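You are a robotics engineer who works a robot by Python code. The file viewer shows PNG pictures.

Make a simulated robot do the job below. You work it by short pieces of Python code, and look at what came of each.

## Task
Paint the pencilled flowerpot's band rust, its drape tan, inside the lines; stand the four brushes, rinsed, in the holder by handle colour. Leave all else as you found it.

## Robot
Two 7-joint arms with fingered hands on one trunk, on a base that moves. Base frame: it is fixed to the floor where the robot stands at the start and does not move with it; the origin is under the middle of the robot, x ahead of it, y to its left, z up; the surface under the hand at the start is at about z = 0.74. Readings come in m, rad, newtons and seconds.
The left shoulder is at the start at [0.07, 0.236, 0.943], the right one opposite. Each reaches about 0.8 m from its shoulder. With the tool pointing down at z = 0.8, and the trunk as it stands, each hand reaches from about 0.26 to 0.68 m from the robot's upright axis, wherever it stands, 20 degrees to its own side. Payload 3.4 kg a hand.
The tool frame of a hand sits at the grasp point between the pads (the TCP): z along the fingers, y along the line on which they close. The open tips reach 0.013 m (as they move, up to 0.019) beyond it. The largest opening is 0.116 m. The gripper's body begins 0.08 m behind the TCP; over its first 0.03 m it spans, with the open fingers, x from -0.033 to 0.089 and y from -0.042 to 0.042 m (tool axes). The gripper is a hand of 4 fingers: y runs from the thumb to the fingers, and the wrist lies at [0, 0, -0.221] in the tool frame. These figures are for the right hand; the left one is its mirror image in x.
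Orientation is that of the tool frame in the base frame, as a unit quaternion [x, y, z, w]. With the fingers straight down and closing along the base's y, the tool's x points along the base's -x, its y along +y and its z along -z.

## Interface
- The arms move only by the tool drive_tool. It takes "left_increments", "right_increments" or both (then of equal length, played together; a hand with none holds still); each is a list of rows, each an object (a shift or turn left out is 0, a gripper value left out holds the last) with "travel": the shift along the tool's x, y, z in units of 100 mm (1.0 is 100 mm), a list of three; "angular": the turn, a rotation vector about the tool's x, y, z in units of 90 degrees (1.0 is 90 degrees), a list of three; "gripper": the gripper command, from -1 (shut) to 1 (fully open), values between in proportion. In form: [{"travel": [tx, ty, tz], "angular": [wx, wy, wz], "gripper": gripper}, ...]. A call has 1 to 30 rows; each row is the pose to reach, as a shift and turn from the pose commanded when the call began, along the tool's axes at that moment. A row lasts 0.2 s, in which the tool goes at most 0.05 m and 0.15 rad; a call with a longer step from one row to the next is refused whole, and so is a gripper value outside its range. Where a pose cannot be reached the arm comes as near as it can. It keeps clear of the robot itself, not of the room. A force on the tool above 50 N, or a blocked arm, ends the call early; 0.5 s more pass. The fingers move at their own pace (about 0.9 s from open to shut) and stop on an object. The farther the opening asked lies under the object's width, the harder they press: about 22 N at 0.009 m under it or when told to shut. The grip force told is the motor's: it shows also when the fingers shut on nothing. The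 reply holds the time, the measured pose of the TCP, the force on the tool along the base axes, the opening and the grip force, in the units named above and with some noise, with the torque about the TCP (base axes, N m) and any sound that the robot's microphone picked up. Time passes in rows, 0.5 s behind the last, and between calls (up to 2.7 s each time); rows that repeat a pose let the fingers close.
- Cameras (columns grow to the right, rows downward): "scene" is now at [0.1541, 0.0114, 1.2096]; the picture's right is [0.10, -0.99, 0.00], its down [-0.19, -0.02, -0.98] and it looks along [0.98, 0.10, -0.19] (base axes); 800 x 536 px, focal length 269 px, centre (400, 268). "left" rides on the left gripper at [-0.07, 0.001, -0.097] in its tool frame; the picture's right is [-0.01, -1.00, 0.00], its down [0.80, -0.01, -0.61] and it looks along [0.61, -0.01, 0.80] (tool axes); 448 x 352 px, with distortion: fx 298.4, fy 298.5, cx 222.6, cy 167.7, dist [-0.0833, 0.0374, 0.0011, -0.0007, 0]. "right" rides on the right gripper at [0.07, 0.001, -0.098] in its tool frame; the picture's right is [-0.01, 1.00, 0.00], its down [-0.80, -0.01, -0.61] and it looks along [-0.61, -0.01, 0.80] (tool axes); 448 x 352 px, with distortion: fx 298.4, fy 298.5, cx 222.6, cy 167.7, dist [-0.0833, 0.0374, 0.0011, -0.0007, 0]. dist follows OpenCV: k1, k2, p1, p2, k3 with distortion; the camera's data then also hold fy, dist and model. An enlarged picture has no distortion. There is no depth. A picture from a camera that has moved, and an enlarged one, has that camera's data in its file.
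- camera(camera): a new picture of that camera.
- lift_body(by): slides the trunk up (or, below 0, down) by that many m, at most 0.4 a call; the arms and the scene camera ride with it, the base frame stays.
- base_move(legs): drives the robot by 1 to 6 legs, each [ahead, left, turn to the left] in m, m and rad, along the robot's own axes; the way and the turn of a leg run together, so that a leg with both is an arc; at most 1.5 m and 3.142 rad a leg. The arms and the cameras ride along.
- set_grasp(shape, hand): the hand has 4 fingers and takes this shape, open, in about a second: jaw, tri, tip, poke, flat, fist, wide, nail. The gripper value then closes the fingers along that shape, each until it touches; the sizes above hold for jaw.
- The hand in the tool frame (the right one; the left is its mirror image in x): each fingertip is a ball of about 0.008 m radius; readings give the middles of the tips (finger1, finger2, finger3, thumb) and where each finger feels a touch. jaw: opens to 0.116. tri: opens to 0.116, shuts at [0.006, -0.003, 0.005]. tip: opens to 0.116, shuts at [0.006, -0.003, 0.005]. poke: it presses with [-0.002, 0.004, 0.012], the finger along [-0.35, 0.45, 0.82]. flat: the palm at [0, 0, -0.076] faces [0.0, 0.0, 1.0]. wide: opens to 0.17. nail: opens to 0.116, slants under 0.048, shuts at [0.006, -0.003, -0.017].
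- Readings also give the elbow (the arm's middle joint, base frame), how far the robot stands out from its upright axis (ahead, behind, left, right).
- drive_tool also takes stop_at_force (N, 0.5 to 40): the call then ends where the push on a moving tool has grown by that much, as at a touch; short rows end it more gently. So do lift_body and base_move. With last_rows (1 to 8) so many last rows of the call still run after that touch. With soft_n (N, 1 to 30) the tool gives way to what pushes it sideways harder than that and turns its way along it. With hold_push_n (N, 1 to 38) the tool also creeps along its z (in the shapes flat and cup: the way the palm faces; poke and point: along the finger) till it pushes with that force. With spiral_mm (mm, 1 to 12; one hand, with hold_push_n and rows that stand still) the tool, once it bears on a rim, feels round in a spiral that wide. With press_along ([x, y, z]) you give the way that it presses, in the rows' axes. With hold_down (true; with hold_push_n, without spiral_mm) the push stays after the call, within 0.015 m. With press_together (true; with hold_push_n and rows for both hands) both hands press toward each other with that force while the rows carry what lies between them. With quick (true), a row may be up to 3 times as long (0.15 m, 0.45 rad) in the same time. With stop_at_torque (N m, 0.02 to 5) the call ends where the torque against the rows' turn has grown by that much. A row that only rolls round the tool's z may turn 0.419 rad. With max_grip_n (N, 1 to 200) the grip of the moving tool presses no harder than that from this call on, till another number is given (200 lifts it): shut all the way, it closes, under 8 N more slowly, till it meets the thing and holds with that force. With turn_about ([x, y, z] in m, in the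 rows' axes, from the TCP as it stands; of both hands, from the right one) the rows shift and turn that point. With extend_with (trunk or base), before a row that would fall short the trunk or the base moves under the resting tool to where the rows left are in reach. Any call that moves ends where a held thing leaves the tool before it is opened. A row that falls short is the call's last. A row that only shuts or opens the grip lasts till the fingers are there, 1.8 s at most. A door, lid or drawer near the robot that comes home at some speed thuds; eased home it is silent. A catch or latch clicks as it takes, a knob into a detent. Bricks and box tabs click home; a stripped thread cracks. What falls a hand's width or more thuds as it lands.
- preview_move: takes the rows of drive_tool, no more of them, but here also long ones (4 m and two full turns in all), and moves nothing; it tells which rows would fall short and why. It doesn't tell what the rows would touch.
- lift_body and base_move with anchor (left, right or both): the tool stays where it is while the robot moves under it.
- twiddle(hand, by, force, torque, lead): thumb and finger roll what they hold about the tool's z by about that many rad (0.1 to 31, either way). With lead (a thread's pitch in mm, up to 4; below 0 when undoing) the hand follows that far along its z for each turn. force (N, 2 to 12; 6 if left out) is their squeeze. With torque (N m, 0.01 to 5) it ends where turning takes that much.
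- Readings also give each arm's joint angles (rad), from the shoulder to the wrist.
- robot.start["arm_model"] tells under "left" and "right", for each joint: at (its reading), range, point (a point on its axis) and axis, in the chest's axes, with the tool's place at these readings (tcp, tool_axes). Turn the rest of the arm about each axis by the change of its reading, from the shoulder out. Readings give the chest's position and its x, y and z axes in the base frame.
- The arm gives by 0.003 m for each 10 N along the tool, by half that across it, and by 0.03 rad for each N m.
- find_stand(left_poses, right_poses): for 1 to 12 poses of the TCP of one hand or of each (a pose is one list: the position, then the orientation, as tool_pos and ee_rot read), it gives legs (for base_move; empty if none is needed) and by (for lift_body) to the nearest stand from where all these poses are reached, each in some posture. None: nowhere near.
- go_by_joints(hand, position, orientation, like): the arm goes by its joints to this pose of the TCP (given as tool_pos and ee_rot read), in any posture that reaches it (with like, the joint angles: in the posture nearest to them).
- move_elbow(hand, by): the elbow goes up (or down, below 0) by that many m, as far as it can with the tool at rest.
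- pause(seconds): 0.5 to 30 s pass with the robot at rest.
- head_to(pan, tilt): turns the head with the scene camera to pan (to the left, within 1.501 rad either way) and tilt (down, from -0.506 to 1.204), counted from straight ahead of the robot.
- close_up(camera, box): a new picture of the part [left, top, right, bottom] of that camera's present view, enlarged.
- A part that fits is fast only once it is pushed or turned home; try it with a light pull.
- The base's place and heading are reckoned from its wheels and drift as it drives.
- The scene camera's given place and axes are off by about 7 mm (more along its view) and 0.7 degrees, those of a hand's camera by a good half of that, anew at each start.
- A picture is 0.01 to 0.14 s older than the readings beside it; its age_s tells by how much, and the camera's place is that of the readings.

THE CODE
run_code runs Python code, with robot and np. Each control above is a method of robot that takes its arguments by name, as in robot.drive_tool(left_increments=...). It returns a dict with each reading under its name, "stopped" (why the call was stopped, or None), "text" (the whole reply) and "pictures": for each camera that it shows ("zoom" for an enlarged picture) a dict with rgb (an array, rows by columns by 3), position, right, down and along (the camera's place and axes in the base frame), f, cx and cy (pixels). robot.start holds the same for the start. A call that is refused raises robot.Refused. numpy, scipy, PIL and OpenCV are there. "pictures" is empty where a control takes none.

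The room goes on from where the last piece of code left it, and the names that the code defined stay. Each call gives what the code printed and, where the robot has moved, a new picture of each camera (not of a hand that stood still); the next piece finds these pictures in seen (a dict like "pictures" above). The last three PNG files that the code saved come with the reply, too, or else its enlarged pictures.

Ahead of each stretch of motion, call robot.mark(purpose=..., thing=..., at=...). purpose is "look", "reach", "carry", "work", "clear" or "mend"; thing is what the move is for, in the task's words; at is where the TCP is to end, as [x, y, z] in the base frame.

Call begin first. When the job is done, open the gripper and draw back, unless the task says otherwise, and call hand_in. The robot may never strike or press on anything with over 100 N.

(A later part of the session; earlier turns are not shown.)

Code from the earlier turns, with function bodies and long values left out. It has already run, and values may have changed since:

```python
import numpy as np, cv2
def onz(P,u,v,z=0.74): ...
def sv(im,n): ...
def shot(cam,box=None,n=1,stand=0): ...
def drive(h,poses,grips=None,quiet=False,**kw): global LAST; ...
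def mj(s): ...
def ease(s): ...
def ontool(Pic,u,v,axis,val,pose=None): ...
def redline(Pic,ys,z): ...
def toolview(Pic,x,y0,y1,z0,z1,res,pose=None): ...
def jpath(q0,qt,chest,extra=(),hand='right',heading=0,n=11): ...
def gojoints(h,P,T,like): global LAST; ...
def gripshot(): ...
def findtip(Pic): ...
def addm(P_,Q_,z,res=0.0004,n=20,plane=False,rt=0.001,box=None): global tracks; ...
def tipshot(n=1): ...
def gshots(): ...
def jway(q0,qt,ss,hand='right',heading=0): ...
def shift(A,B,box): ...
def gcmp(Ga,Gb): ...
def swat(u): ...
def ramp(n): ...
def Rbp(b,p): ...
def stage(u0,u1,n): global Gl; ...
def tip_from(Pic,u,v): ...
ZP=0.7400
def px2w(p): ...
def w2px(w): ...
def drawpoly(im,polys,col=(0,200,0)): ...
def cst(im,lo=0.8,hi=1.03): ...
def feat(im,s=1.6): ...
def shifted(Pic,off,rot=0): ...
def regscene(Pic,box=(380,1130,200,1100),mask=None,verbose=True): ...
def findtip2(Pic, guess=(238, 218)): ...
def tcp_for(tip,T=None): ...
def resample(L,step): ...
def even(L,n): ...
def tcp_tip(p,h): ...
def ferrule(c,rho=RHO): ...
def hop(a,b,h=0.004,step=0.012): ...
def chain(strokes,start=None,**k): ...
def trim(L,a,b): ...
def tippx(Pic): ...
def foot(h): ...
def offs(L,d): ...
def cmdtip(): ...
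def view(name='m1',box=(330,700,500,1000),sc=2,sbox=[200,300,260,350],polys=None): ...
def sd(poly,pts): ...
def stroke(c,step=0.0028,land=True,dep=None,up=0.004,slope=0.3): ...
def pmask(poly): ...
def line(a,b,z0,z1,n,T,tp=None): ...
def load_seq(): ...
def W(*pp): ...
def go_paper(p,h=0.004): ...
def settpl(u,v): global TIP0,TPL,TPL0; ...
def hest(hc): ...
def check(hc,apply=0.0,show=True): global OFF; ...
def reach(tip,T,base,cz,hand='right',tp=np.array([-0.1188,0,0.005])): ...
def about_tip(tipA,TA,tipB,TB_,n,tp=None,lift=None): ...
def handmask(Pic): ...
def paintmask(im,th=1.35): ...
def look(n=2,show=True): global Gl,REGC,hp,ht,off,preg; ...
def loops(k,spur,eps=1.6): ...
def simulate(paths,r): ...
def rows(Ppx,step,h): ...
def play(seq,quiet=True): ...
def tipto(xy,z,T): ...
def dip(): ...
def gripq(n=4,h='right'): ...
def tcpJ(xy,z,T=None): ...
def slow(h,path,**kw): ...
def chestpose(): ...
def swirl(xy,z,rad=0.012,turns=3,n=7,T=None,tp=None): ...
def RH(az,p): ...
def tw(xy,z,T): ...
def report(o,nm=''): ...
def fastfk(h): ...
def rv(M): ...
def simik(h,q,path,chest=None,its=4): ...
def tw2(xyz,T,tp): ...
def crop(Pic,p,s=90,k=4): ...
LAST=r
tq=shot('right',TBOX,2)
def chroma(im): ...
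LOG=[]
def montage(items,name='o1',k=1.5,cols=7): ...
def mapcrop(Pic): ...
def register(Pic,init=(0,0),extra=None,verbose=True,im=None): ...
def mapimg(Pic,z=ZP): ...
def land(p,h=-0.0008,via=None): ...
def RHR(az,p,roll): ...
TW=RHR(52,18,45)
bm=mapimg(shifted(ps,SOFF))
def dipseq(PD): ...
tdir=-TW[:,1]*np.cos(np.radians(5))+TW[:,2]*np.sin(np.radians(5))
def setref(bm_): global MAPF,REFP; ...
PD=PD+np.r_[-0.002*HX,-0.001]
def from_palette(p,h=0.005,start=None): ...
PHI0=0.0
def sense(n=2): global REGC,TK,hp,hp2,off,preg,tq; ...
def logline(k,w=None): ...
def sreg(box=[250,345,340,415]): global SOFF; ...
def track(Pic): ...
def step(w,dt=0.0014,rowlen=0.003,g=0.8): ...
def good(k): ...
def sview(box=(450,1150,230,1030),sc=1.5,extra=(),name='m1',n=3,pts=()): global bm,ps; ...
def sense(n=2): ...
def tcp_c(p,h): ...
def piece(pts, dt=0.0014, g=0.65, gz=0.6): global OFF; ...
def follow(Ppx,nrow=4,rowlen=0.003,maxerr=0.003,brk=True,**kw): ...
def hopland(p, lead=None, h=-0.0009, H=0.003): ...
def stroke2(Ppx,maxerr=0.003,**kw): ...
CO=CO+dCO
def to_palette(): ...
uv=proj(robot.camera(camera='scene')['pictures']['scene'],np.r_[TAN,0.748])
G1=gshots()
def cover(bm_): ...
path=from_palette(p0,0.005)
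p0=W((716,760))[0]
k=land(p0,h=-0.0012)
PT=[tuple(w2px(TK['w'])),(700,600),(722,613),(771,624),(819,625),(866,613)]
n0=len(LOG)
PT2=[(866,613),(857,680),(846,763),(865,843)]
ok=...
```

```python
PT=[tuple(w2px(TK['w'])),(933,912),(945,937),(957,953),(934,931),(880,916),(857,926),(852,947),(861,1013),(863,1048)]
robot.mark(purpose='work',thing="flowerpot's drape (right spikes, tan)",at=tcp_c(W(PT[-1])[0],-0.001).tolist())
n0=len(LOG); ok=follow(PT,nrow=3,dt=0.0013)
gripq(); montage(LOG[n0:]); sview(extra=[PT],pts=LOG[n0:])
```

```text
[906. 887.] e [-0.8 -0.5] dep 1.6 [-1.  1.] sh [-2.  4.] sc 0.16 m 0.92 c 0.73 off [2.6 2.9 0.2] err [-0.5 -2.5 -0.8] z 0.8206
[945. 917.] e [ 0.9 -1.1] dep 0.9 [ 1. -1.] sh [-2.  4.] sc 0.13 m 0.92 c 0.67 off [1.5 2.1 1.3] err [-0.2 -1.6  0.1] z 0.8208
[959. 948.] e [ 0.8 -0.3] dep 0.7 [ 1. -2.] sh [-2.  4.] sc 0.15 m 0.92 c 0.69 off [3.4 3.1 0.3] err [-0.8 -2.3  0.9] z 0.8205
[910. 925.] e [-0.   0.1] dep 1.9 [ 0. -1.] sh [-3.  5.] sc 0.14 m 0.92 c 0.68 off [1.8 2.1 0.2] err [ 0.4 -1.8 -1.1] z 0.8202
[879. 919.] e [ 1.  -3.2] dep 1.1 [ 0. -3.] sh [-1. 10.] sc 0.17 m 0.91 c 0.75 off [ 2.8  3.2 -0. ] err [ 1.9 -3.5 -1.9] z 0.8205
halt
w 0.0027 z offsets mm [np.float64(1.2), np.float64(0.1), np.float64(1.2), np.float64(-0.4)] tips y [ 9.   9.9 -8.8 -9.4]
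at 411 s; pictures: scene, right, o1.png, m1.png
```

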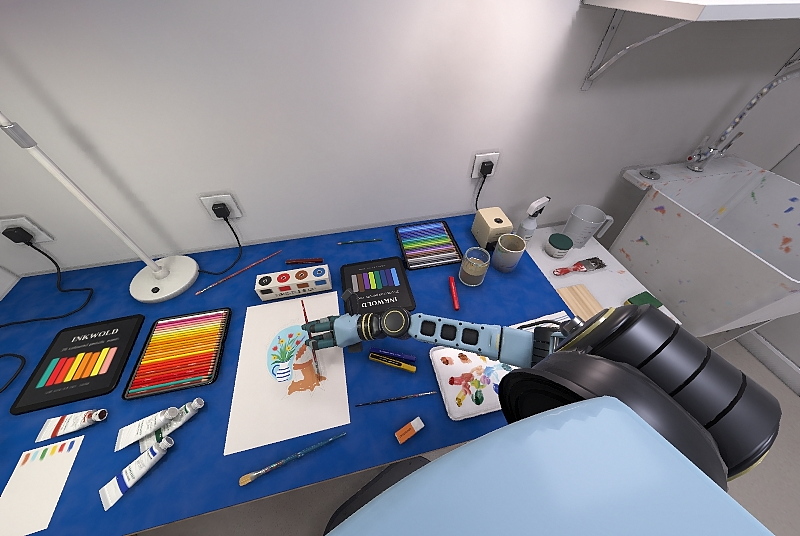

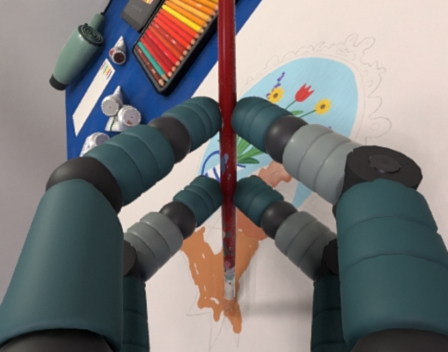

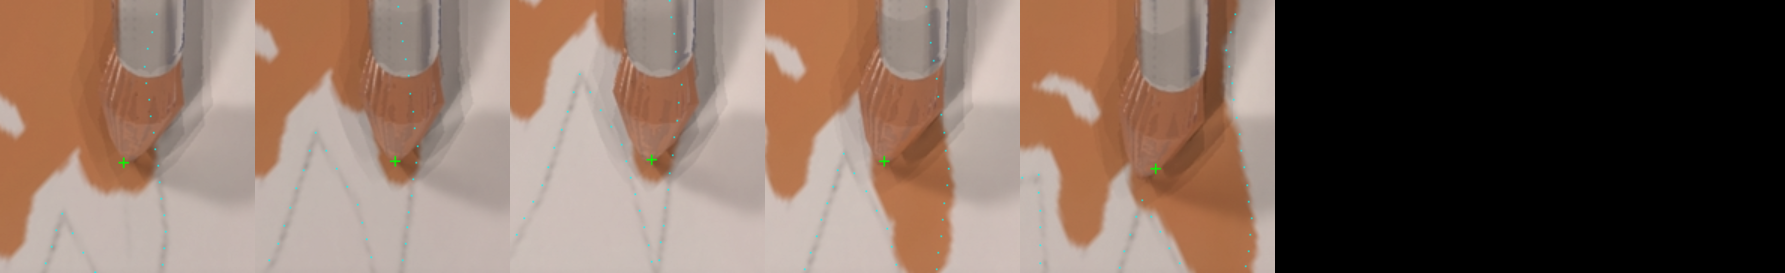

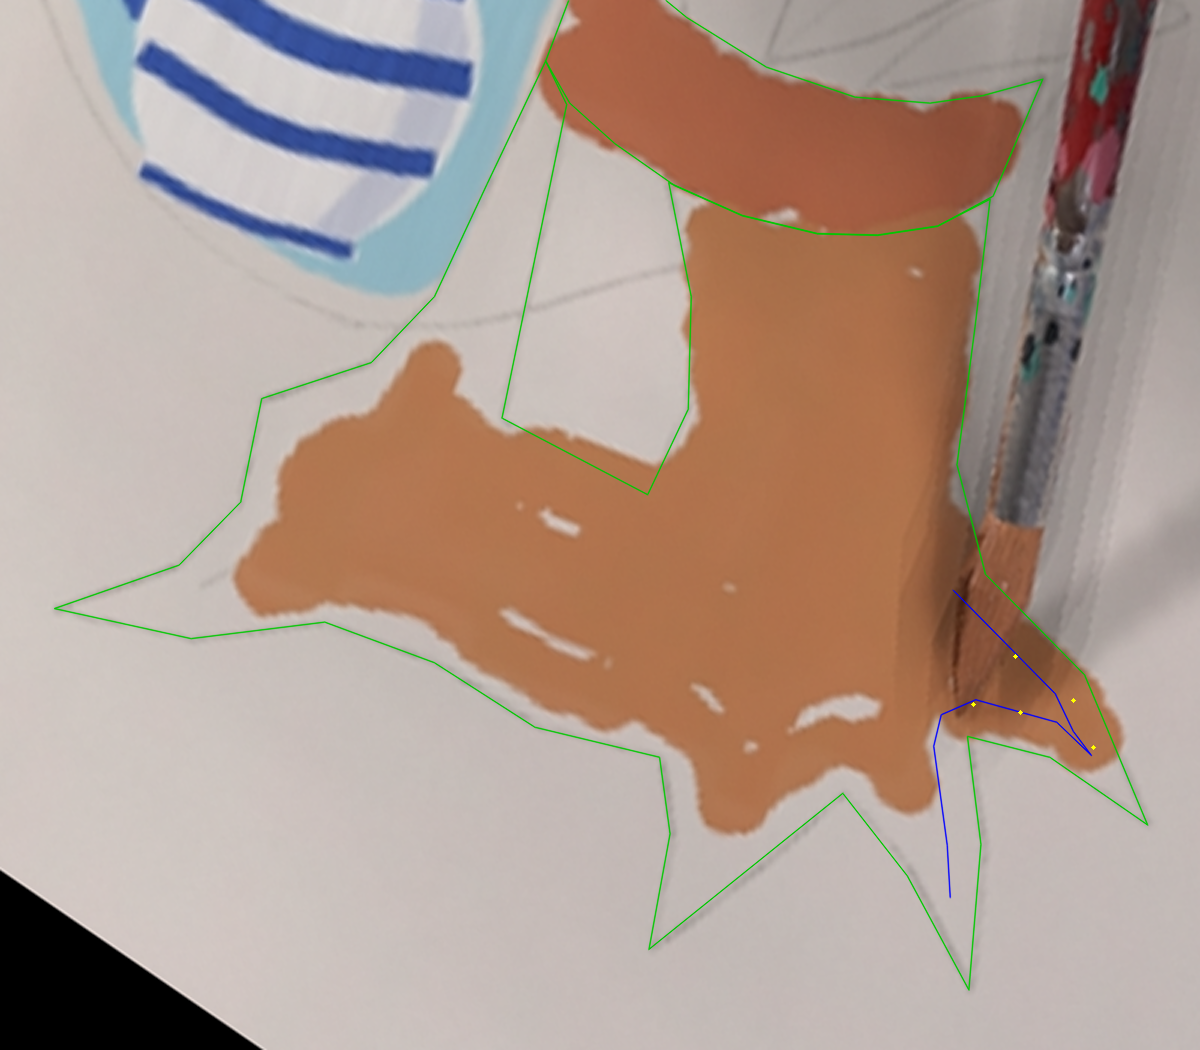

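```python
G2=gshots(); sv(np.vstack([np.hstack([g['rgb'] for g in G1]),np.hstack([g['rgb'] for g in G2])]),'o1')
for i in range(4):
    LAST=robot.camera(camera='scene') if False else LAST
print(LAST['right_touch'],LAST['right_fingertips'],LAST['right_gripper_width'])
sv(cv2.resize(tq['rgb'],None,fx=2.5,fy=2.5,interpolation=cv2.INTER_CUBIC),'o2')
```

```text
[[0.0174, 0.0043, 0.0051], [-0.0184, 0.0038, 0.0038], [-0.019, -0.0034, 0.0042], [0.0191, -0.003, 0.0047]] [[0.0185, 0.009, 0.0039], [-0.0193, 0.0099, 0.0037], [-0.0183, -0.0088, 0.003], [0.0195, -0.0094, 0.0051]] 0.0027
at 411 s; pictures: o1.png, o2.png
```

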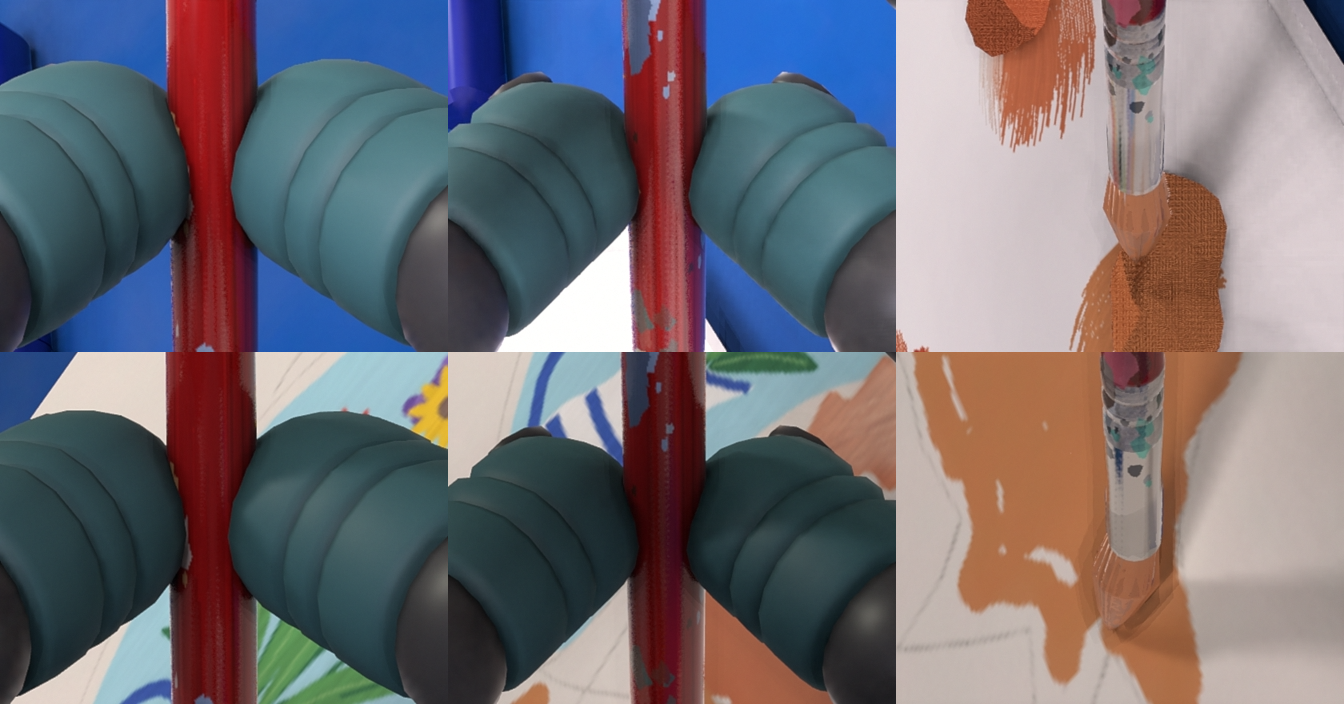

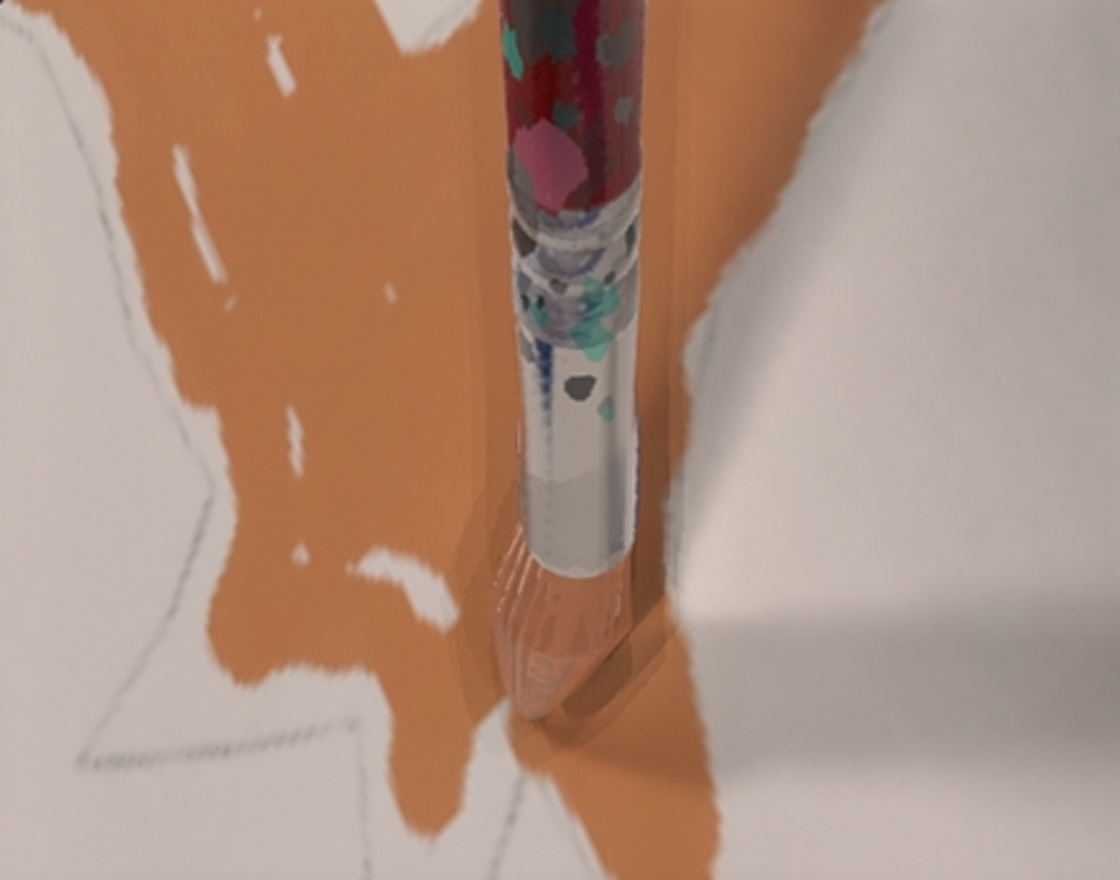

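```python
def manual(u,v):
    TK['tip']=np.array([u,v-2.]); TK['xy']=onz(TK['C'],*TK['tip'],ZP)[:2]; TK['c']=TK['xy']+CO
    hx=233.3+1.18*TK['shift'][0]; TK['dep']=(np.arcsin((hx-u)/7.07/19)-PHI0)*0.019*tdir[2]; print(w2px(TK['c']),TK['dep'],PHI0)
manual(213.5,288)
PT=[tuple(w2px(TK['w'])),(852,947),(861,1013),(863,1046)]
robot.mark(purpose='work',thing="flowerpot's drape (lower spikes, tan)",at=tcp_c(W(PT[-1])[0],-0.001).tolist())
n0=len(LOG); k=piece(list(W((853,930),(852,948))),g=0.8); 
if good(k) and np.linalg.norm(k['c']-k['w'])<0.002: ok=follow(PT[1:],nrow=3,dt=0.0013)
gripq(); montage(LOG[n0:]); sview(extra=[PT],pts=LOG[n0:])
```

```text
[873.43775045 926.56395528] 0.0016892580862698189 0.0
[854. 947.] e [ 0.2 -0.4] dep 0.9 [ 0. -2.] sh [-1. 10.] sc 0.16 m 0.90 c 0.68 off [ 2.6  3.9 -0. ] err [ 0.4 -2.6 -2.1] z 0.8207
[ 856. 1012.] e [-0.9  0.6] dep 1.2 [1. 1.] sh [-1.  9.] sc 0.16 m 0.89 c 0.58 off [ 2.2  2.1 -0.3] err [-0.9 -2.1 -1.3] z 0.8204
[ 850. 1048.] e [-0.3  2. ] dep 1.9 [ 1. -2.] sh [-2.  3.] sc 0.15 m 0.88 c 0.65 off [ 1.9  3.8 -0.5] err [-1.2 -3.5 -1.6] z 0.8204
w 0.0044 z offsets mm [np.float64(-0.3), np.float64(-0.3), np.float64(0.6), np.float64(-0.7)] tips y [ 9.   9.9 -8.8 -8.9]
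at 414 s; pictures: scene, right, o1.png, m1.png
```

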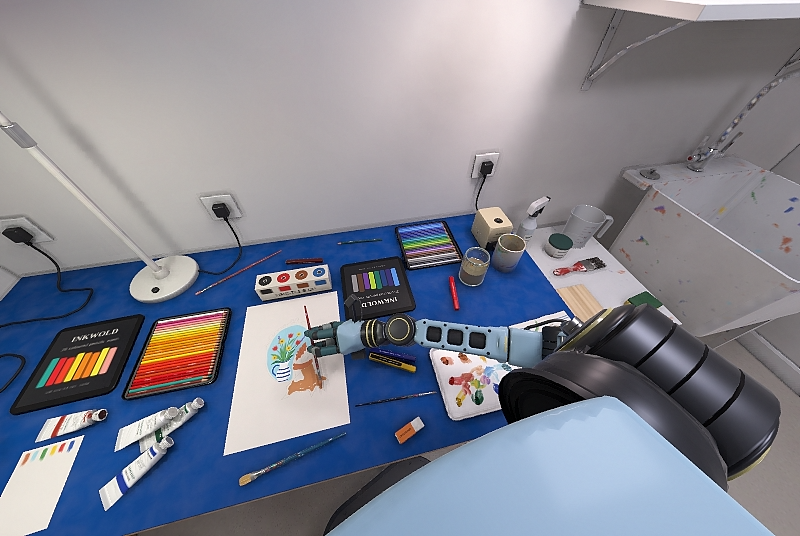

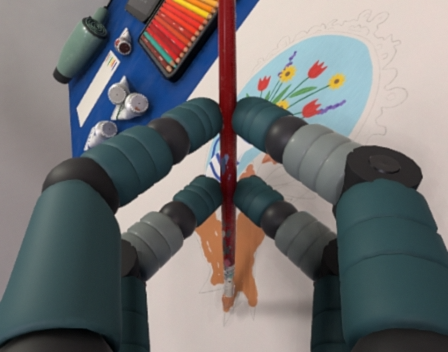

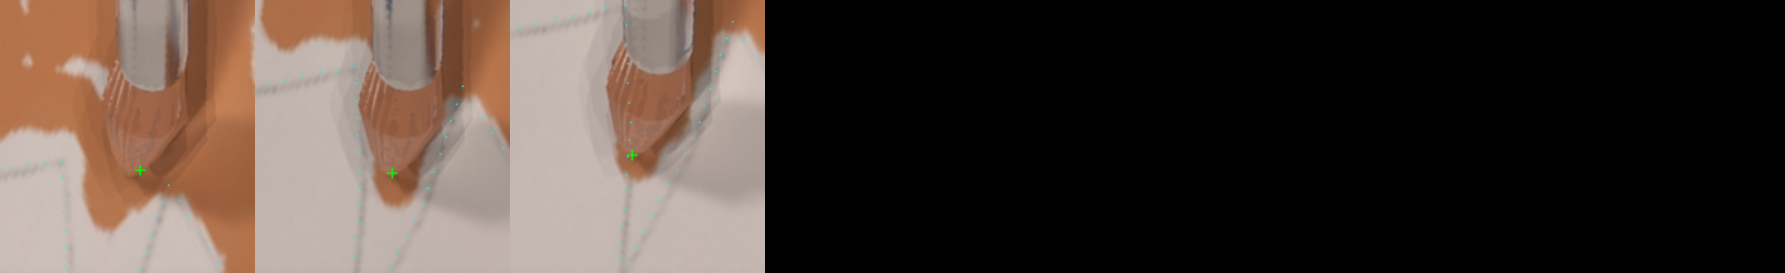

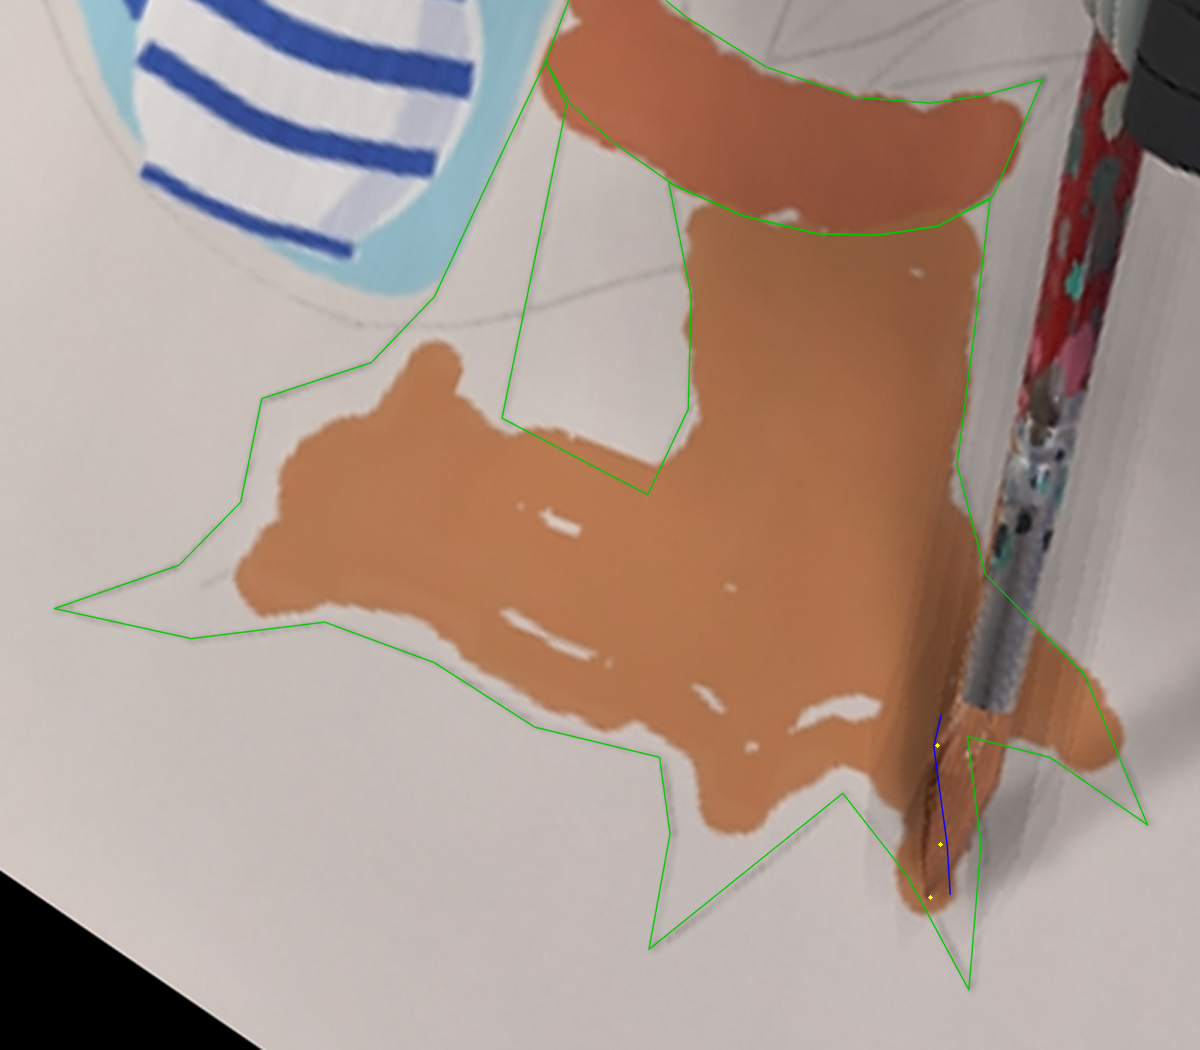

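```python
PT=[tuple(w2px(TK['w'])),(862,1035),(860,1010),(838,992),(812,964),(794,953),(776,959),(697,1025)]
robot.mark(purpose='work',thing="flowerpot's drape (lower spikes, tan)",at=tcp_c(W(PT[-1])[0],-0.001).tolist())
n0=len(LOG); k=piece(list(W((863,1040))),g=0.7,dt=0.0013)
PT[0]=(863,1040)
if good(k) and np.linalg.norm(k['c']-k['w'])<0.003: ok=follow([PT[0]]+PT[2:],nrow=3,dt=0.0013)
gripq(); montage(LOG[n0:]); sview(extra=[PT],pts=LOG[n0:])
```

```text
[ 864. 1041.] e [-0.1 -0.1] dep 0.9 [-1.  0.] sh [-1.  3.] sc 0.13 m 0.88 c 0.66 off [2.3 3.7 0.7] err [-1.  -2.2 -1.2] z 0.8207
[825. 988.] e [0.5 1.8] dep 1.8 [ 1. -2.] sh [-0.  4.] sc 0.15 m 0.89 c 0.63 off [2.  3.9 0.2] err [-0.6 -0.1 -0.3] z 0.8205
[793. 959.] e [-0.9 -0.2] dep 1.3 [0. 2.] sh [0. 5.] sc 0.16 m 0.89 c 0.63 off [2.7 2.5 0.4] err [-1.6 -0.5 -0.1] z 0.8208
[740. 981.] e [0.8 0.4] dep 1.8 [0. 3.] sh [-0.  6.] sc 0.17 m 0.86 c 0.61 off [2.4 3.4 0.8] err [-0.1 -0.6 -1. ] z 0.8208
[ 710. 1022.] e [ 0.5 -1.9] dep 0.4 [ 2. -2.] sh [1. 5.] sc 0.16 m 0.86 c 0.58 off [2.8 4.  0.6] err [-1.5 -2.7 -0.3] z 0.8211
w 0.0037 z offsets mm [np.float64(-0.4), np.float64(0.4), np.float64(0.6), np.float64(0.7)] tips y [ 9.   9.9 -8.8 -9.3]
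at 419 s; pictures: scene, right, o1.png, m1.png
```

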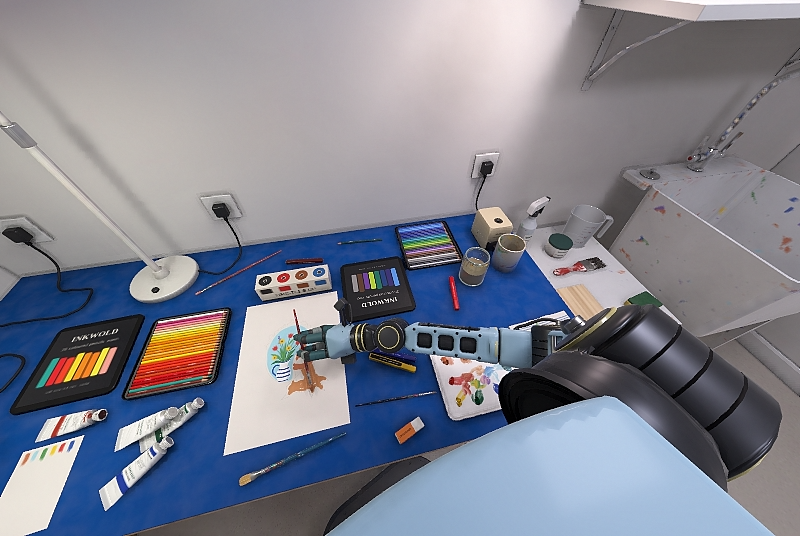

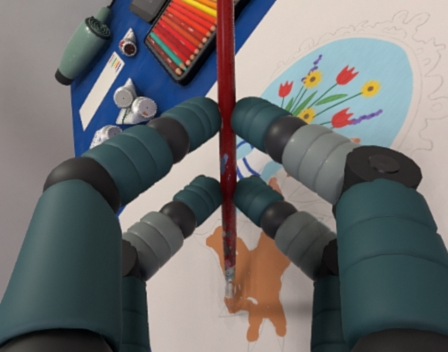

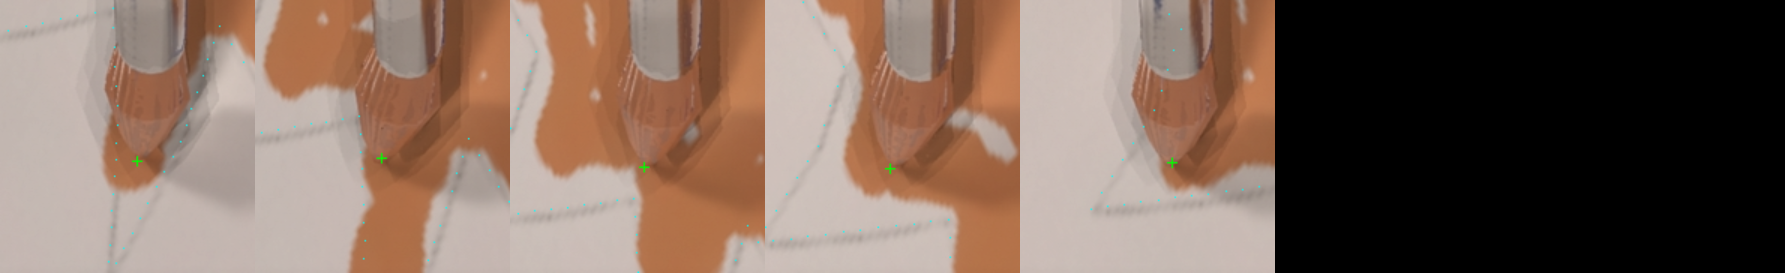

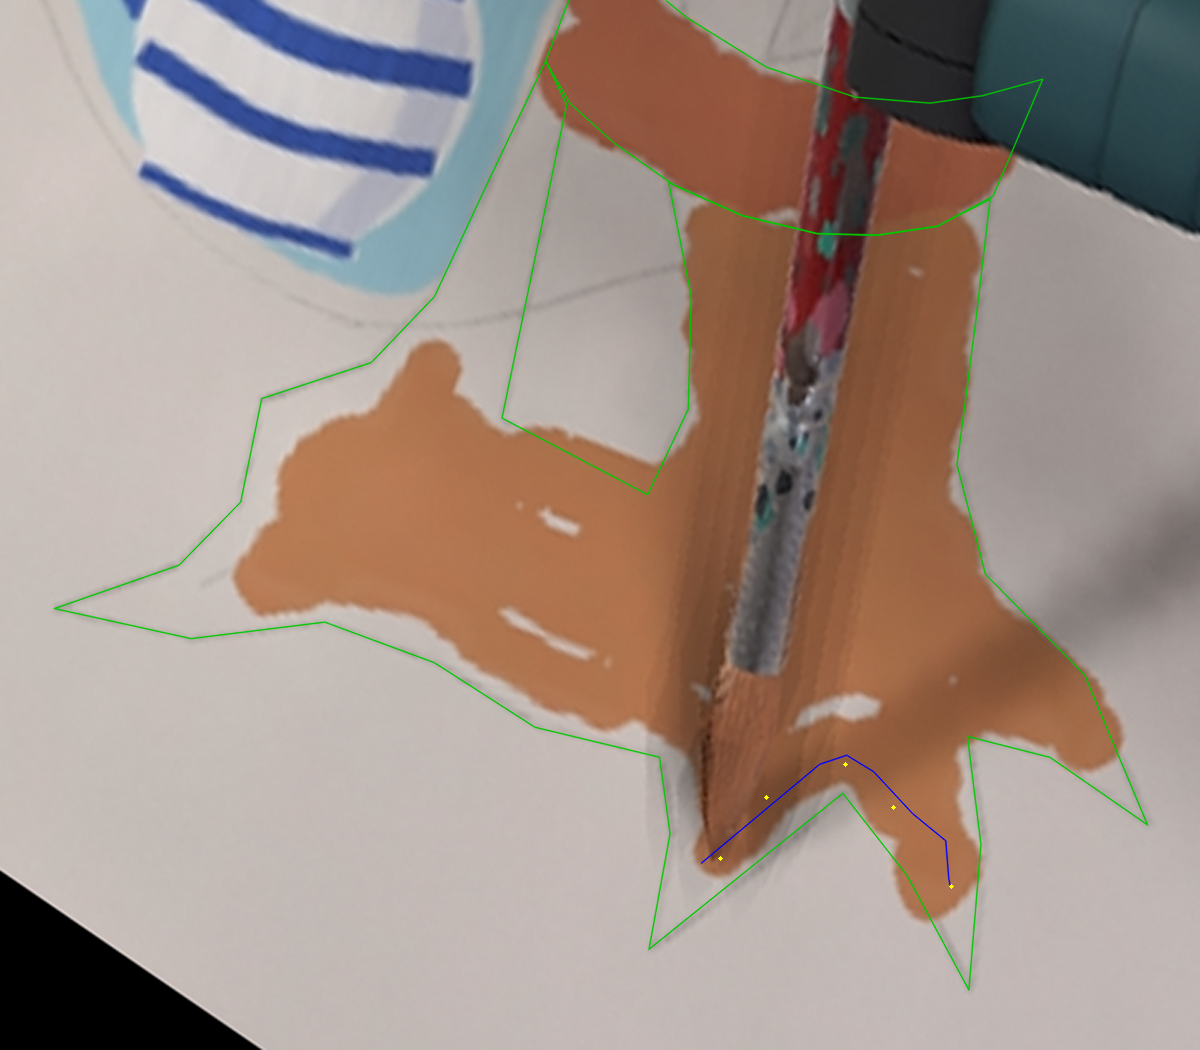

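```python
PT=[(688,1039),(697,1002),(690,950),(680,936),(635,925)]
robot.mark(purpose='work',thing="flowerpot's drape (bottom edge, tan)",at=tcp_c(W(PT[-1])[0],-0.001).tolist())
n0=len(LOG); k=piece(list(W(PT[0])),g=0.7,dt=0.0013)
if good(k) and np.linalg.norm(k['c']-k['w'])<0.003: ok=follow(PT,nrow=3,dt=0.0013)
gripq(); montage(LOG[n0:]); sview(extra=[PT],pts=LOG[n0:])
```

```text
[ 693. 1033.] e [ 0.9 -0.8] dep 0.9 [ 1. -2.] sh [0. 5.] sc 0.16 m 0.86 c 0.56 off [ 1.8  4.  -0.5] err [ 0.1 -2.7 -0. ] z 0.8205
[691. 989.] e [-1.   0.4] dep 1.2 [ 1. -2.] sh [-0.  6.] sc 0.15 m 0.85 c 0.63 off [ 1.6  4.4 -0.6] err [-1.6 -2.4 -0.4] z 0.8203
[666. 936.] e [-0.2  0.9] dep 1.7 [0. 2.] sh [0. 6.] sc 0.14 m 0.86 c 0.62 off [ 1.4  3.  -0.1] err [-0.3 -0.9 -1.2] z 0.8202
[636. 928.] e [-0.4 -0.2] dep 1.3 [0. 2.] sh [0. 6.] sc 0.17 m 0.85 c 0.62 off [ 1.4  2.3 -0.1] err [-1.2 -2.6 -0.6] z 0.8204
w 0.0037 z offsets mm [np.float64(0.4), np.float64(0.0), np.float64(1.3), np.float64(1.4)] tips y [ 9.   9.9 -8.8 -9.3]
at 422 s; pictures: scene, right, o1.png, m1.png
```

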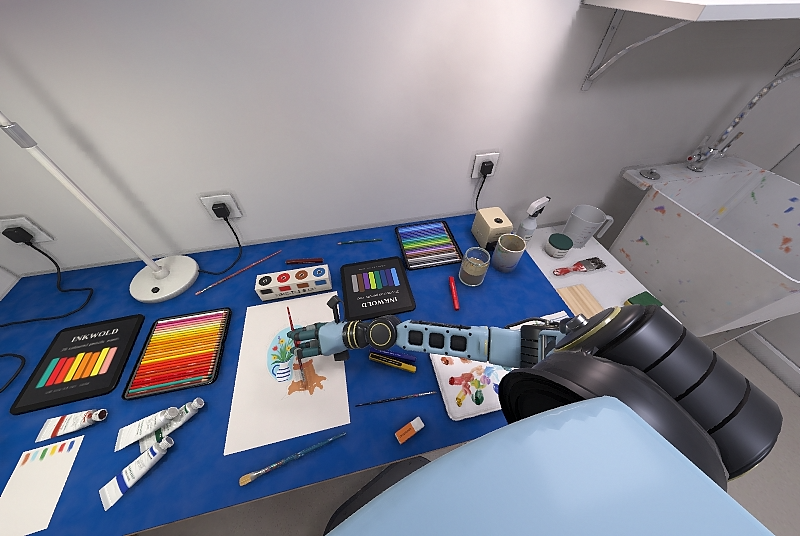

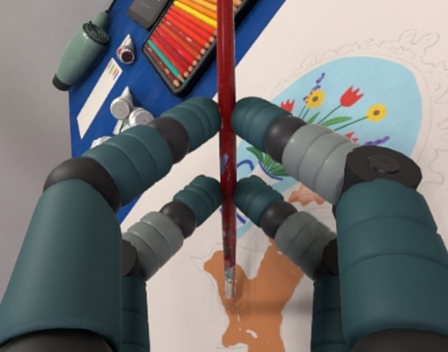

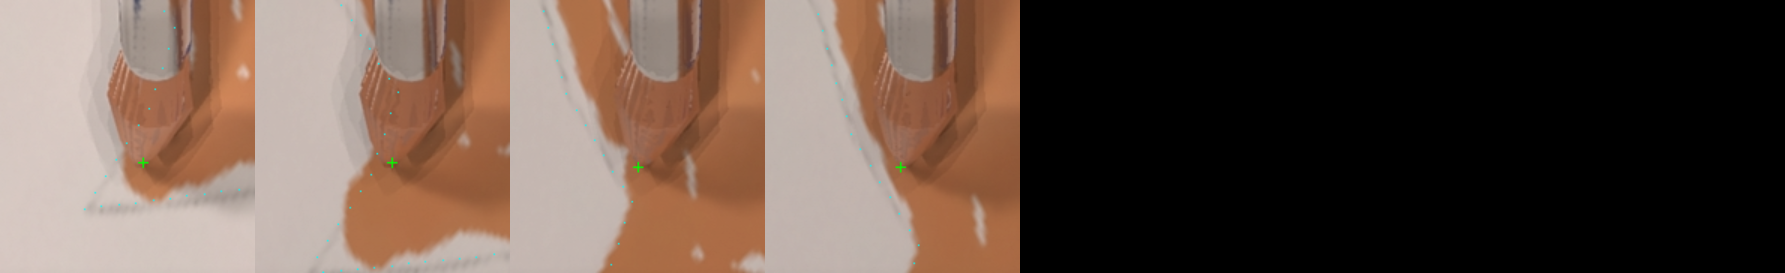

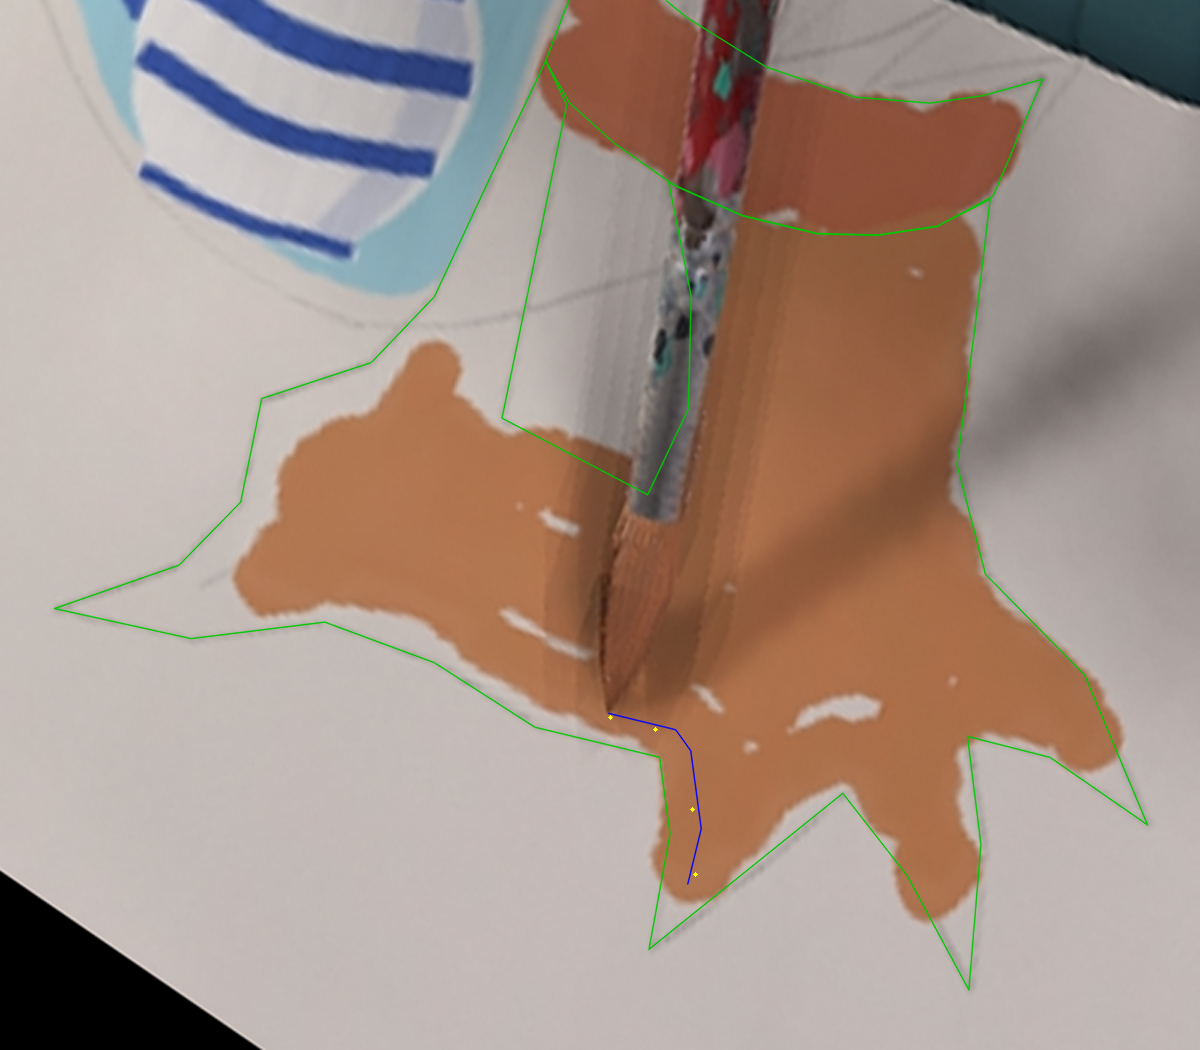

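```python
path=to_palette(); robot.mark(purpose='carry',thing='red brush to the tan paint',at=path[-1][0].tolist())
r=slow('right',path); gripq()
G1=gshots(); sj=shot('scene',[uv[0]-20,uv[1]-15,uv[0]+20,uv[1]+15],3)
sv(np.hstack([G1[2]['rgb'],cv2.resize(sj['rgb'],(525,352))]),'o1')
sreg(); sview(); setref(bm); BM3=bm.copy(); pm=cover(bm)
```

```text
t 428.0 stop None pos [ 0.4893 -0.2724  0.8359] F [0.2, 0.7, 0.5] M [0.01, -0.02, -0.03] w 0.0024 gf 4.2 q [-0.768, 0.773, 0.422, 1.583, 2.37, -1.141, 0.442] elb [0.1107, -0.3304, 1.0484]
   err mm [ 0.3  0.3 -1.3] mrad [3.5 2.5 2.1]
w 0.0024 z offsets mm [np.float64(1.5), np.float64(-0.3), np.float64(0.7), np.float64(1.0)] tips y [ 9.   9.9 -8.8 -9.3]
scene reg corr 0.95 [-0.05  1.53  0.  ]
drape 81.5% band 95.6% outside 86 mm2 (drape area 3652)
at 428 s; pictures: scene, right, o1.png, m1.png
```

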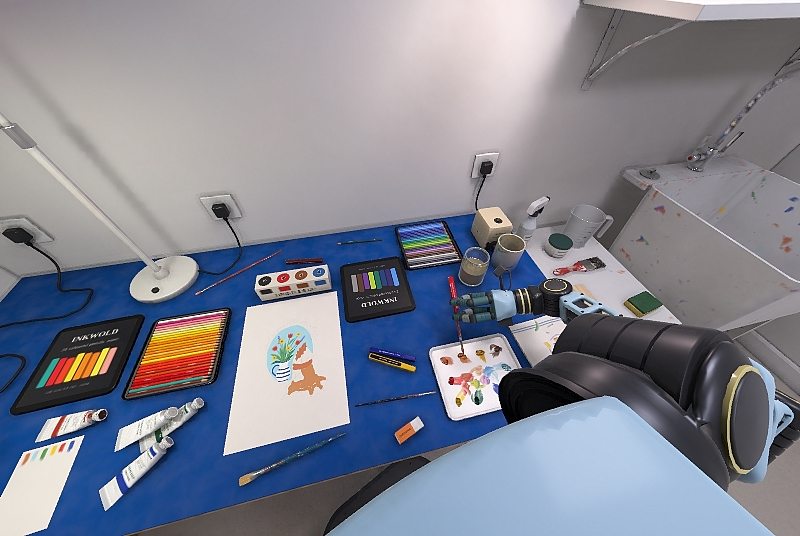

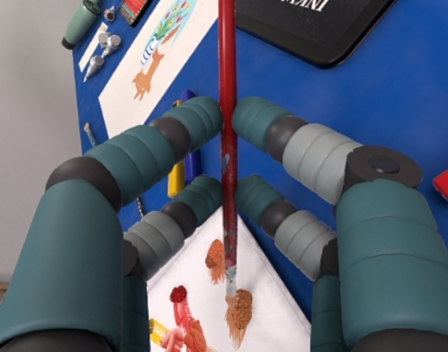

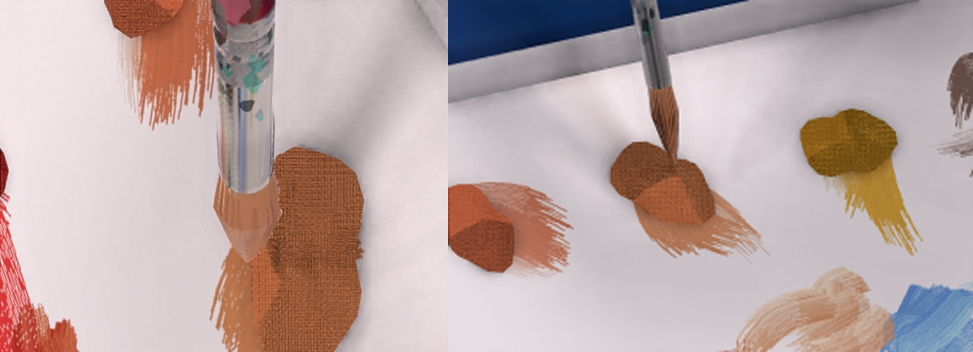

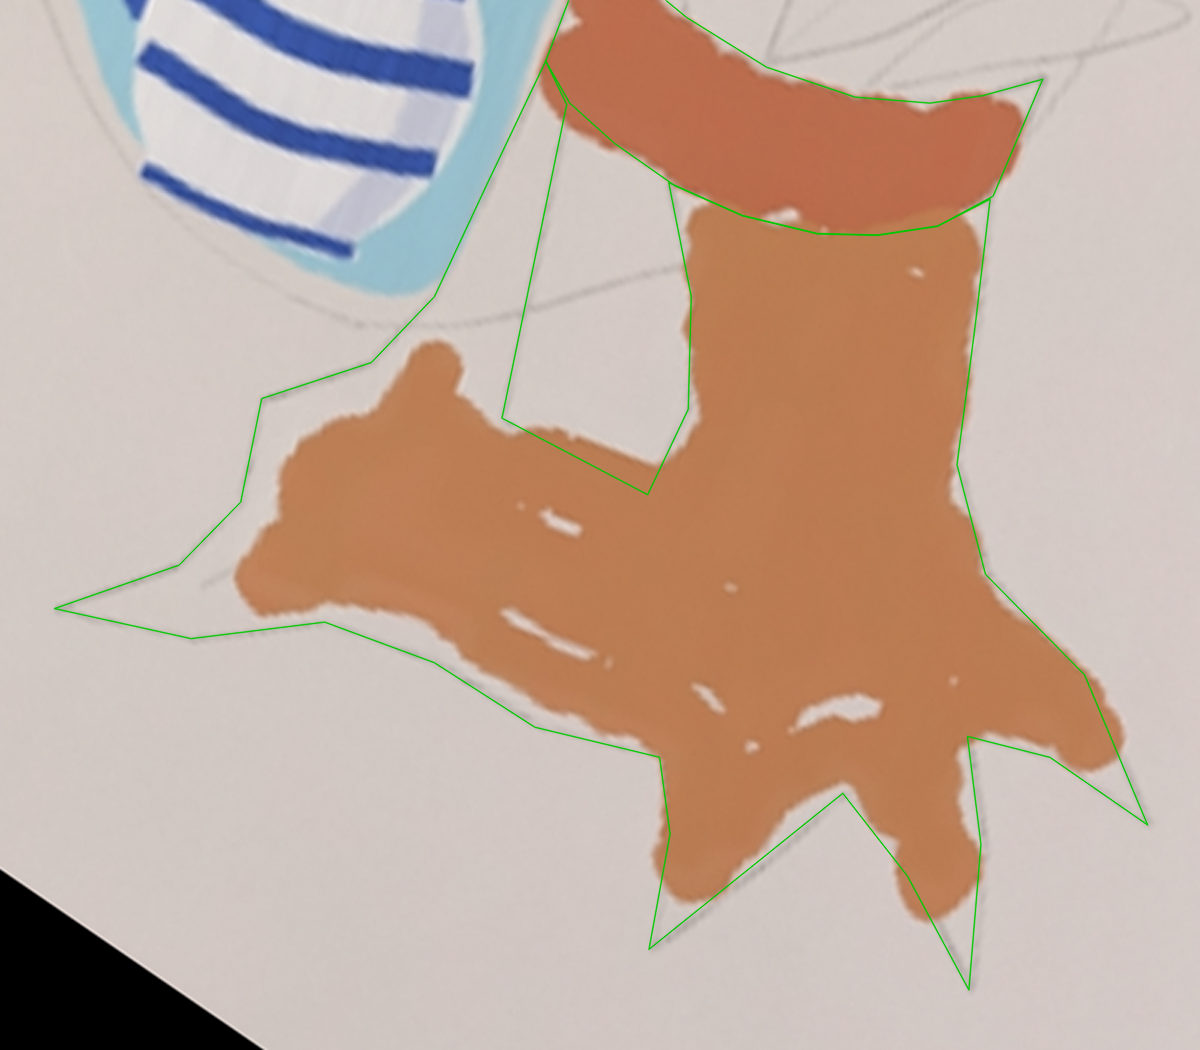

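```python
robot.mark(purpose='work',thing='load the red brush with tan paint',at=PD.tolist())
r=drive('right',dipseq(PD)); gripq(); G1=gshots(); sj=shot('scene',[uv[0]-20,uv[1]-15,uv[0]+20,uv[1]+15],3)
sv(np.hstack([G1[2]['rgb'],cv2.resize(sj['rgb'],(525,352))]),'o2')
p0=W((806,921))[0]
path=from_palette(p0,0.004)
robot.mark(purpose='carry',thing='loaded red brush to the drape',at=path[-1][0].tolist())
r=slow('right',path); gripq()
PT=[(806,921),(770,925),(735,935),(700,918),(640,926)]
robot.mark(purpose='work',thing="flowerpot's drape (gaps, tan)",at=tcp_c(W(PT[-1])[0],-0.001).tolist())
n0=len(LOG); r=drive('right',[(tcp_c(p0,0.0015),TW),(tcp_c(p0,0),TW),(tcp_c(p0,-0.0013),TW)],quiet=True); k=sense(); k['w']=p0; LOG.append(k); logline(k,p0)
if good(k) and np.linalg.norm(k['c']-p0)<0.0035: follow(PT,nrow=4,brk=False,dt=0.0015)
gripq(); montage(LOG[n0:]); sview(extra=[PT],pts=LOG[n0:])
```

```text
t 430.2 stop None pos [ 0.4898 -0.2709  0.83  ] F [0.5, 0.6, 0.0] M [0.03, 0.02, -0.03] w 0.0024 gf 4.5 q [-0.745, 0.766, 0.401, 1.566, 2.36, -1.141, 0.435] elb [0.1142, -0.3285, 1.0433]
   err mm [-1.5 -1.3 -0.7] mrad [3.5 2.5 2.1]
w 0.0024 z offsets mm [np.float64(2.2), np.float64(0.6), np.float64(1.1), np.float64(0.8)] tips y [ 9.   9.9 -8.8 -9.3]
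t 435.1 stop None pos [0.6398 0.0623 0.8259] F [0.2, 0.3, 0.3] M [-0.01, -0.02, 0.02] w 0.0028 gf 4.7 q [0.089, 0.602, -0.689, 1.721, 1.527, -0.288, 1.292] elb [0.2668, -0.2731, 0.9677]
   err mm [-2.4 -1.2  0.2] mrad [3.5 2.5 2.1]
w 0.0028 z offsets mm [np.float64(0.8), np.float64(0.1), np.float64(1.0), np.float64(0.4)] tips y [ 9.   9.9 -8.8 -9.3]
[806. 916.] e [ 0.8 -0. ] dep 1.1 [ 0. -2.] sh [-1.  4.] sc 0.15 m 0.90 c 0.77 off [2.1 3.1 0.1] err [ 0.2 -2.8 -0.9] z 0.8204
[754. 923.] e [ 1.2 -0.6] dep 1.1 [ 0. -3.] sh [-2.  5.] sc 0.16 m 0.86 c 0.77 off [3.  3.2 1.3] err [-0.3 -2.  -1.5] z 0.8202
[691. 922.] e [-0.5  0.9] dep 1.3 [ 0. -3.] sh [-2.  5.] sc 0.16 m 0.84 c 0.76 off [ 2.9  2.9 -0.3] err [-0.7 -0.  -1.8] z 0.8199
[644. 927.] e [-0.1 -0.6] dep 1.5 [-1. -3.] sh [-3.  5.] sc 0.18 m 0.84 c 0.73 off [ 1.7  2.5 -0.1] err [-1.6 -1.5 -0.6] z 0.8198
w 0.0028 z offsets mm [np.float64(1.8), np.float64(0.6), np.float64(0.9), np.float64(0.7)] tips y [ 9.   9.9 -8.8 -9.3]
at 439 s; pictures: scene, right, o2.png, o1.png, m1.png
```

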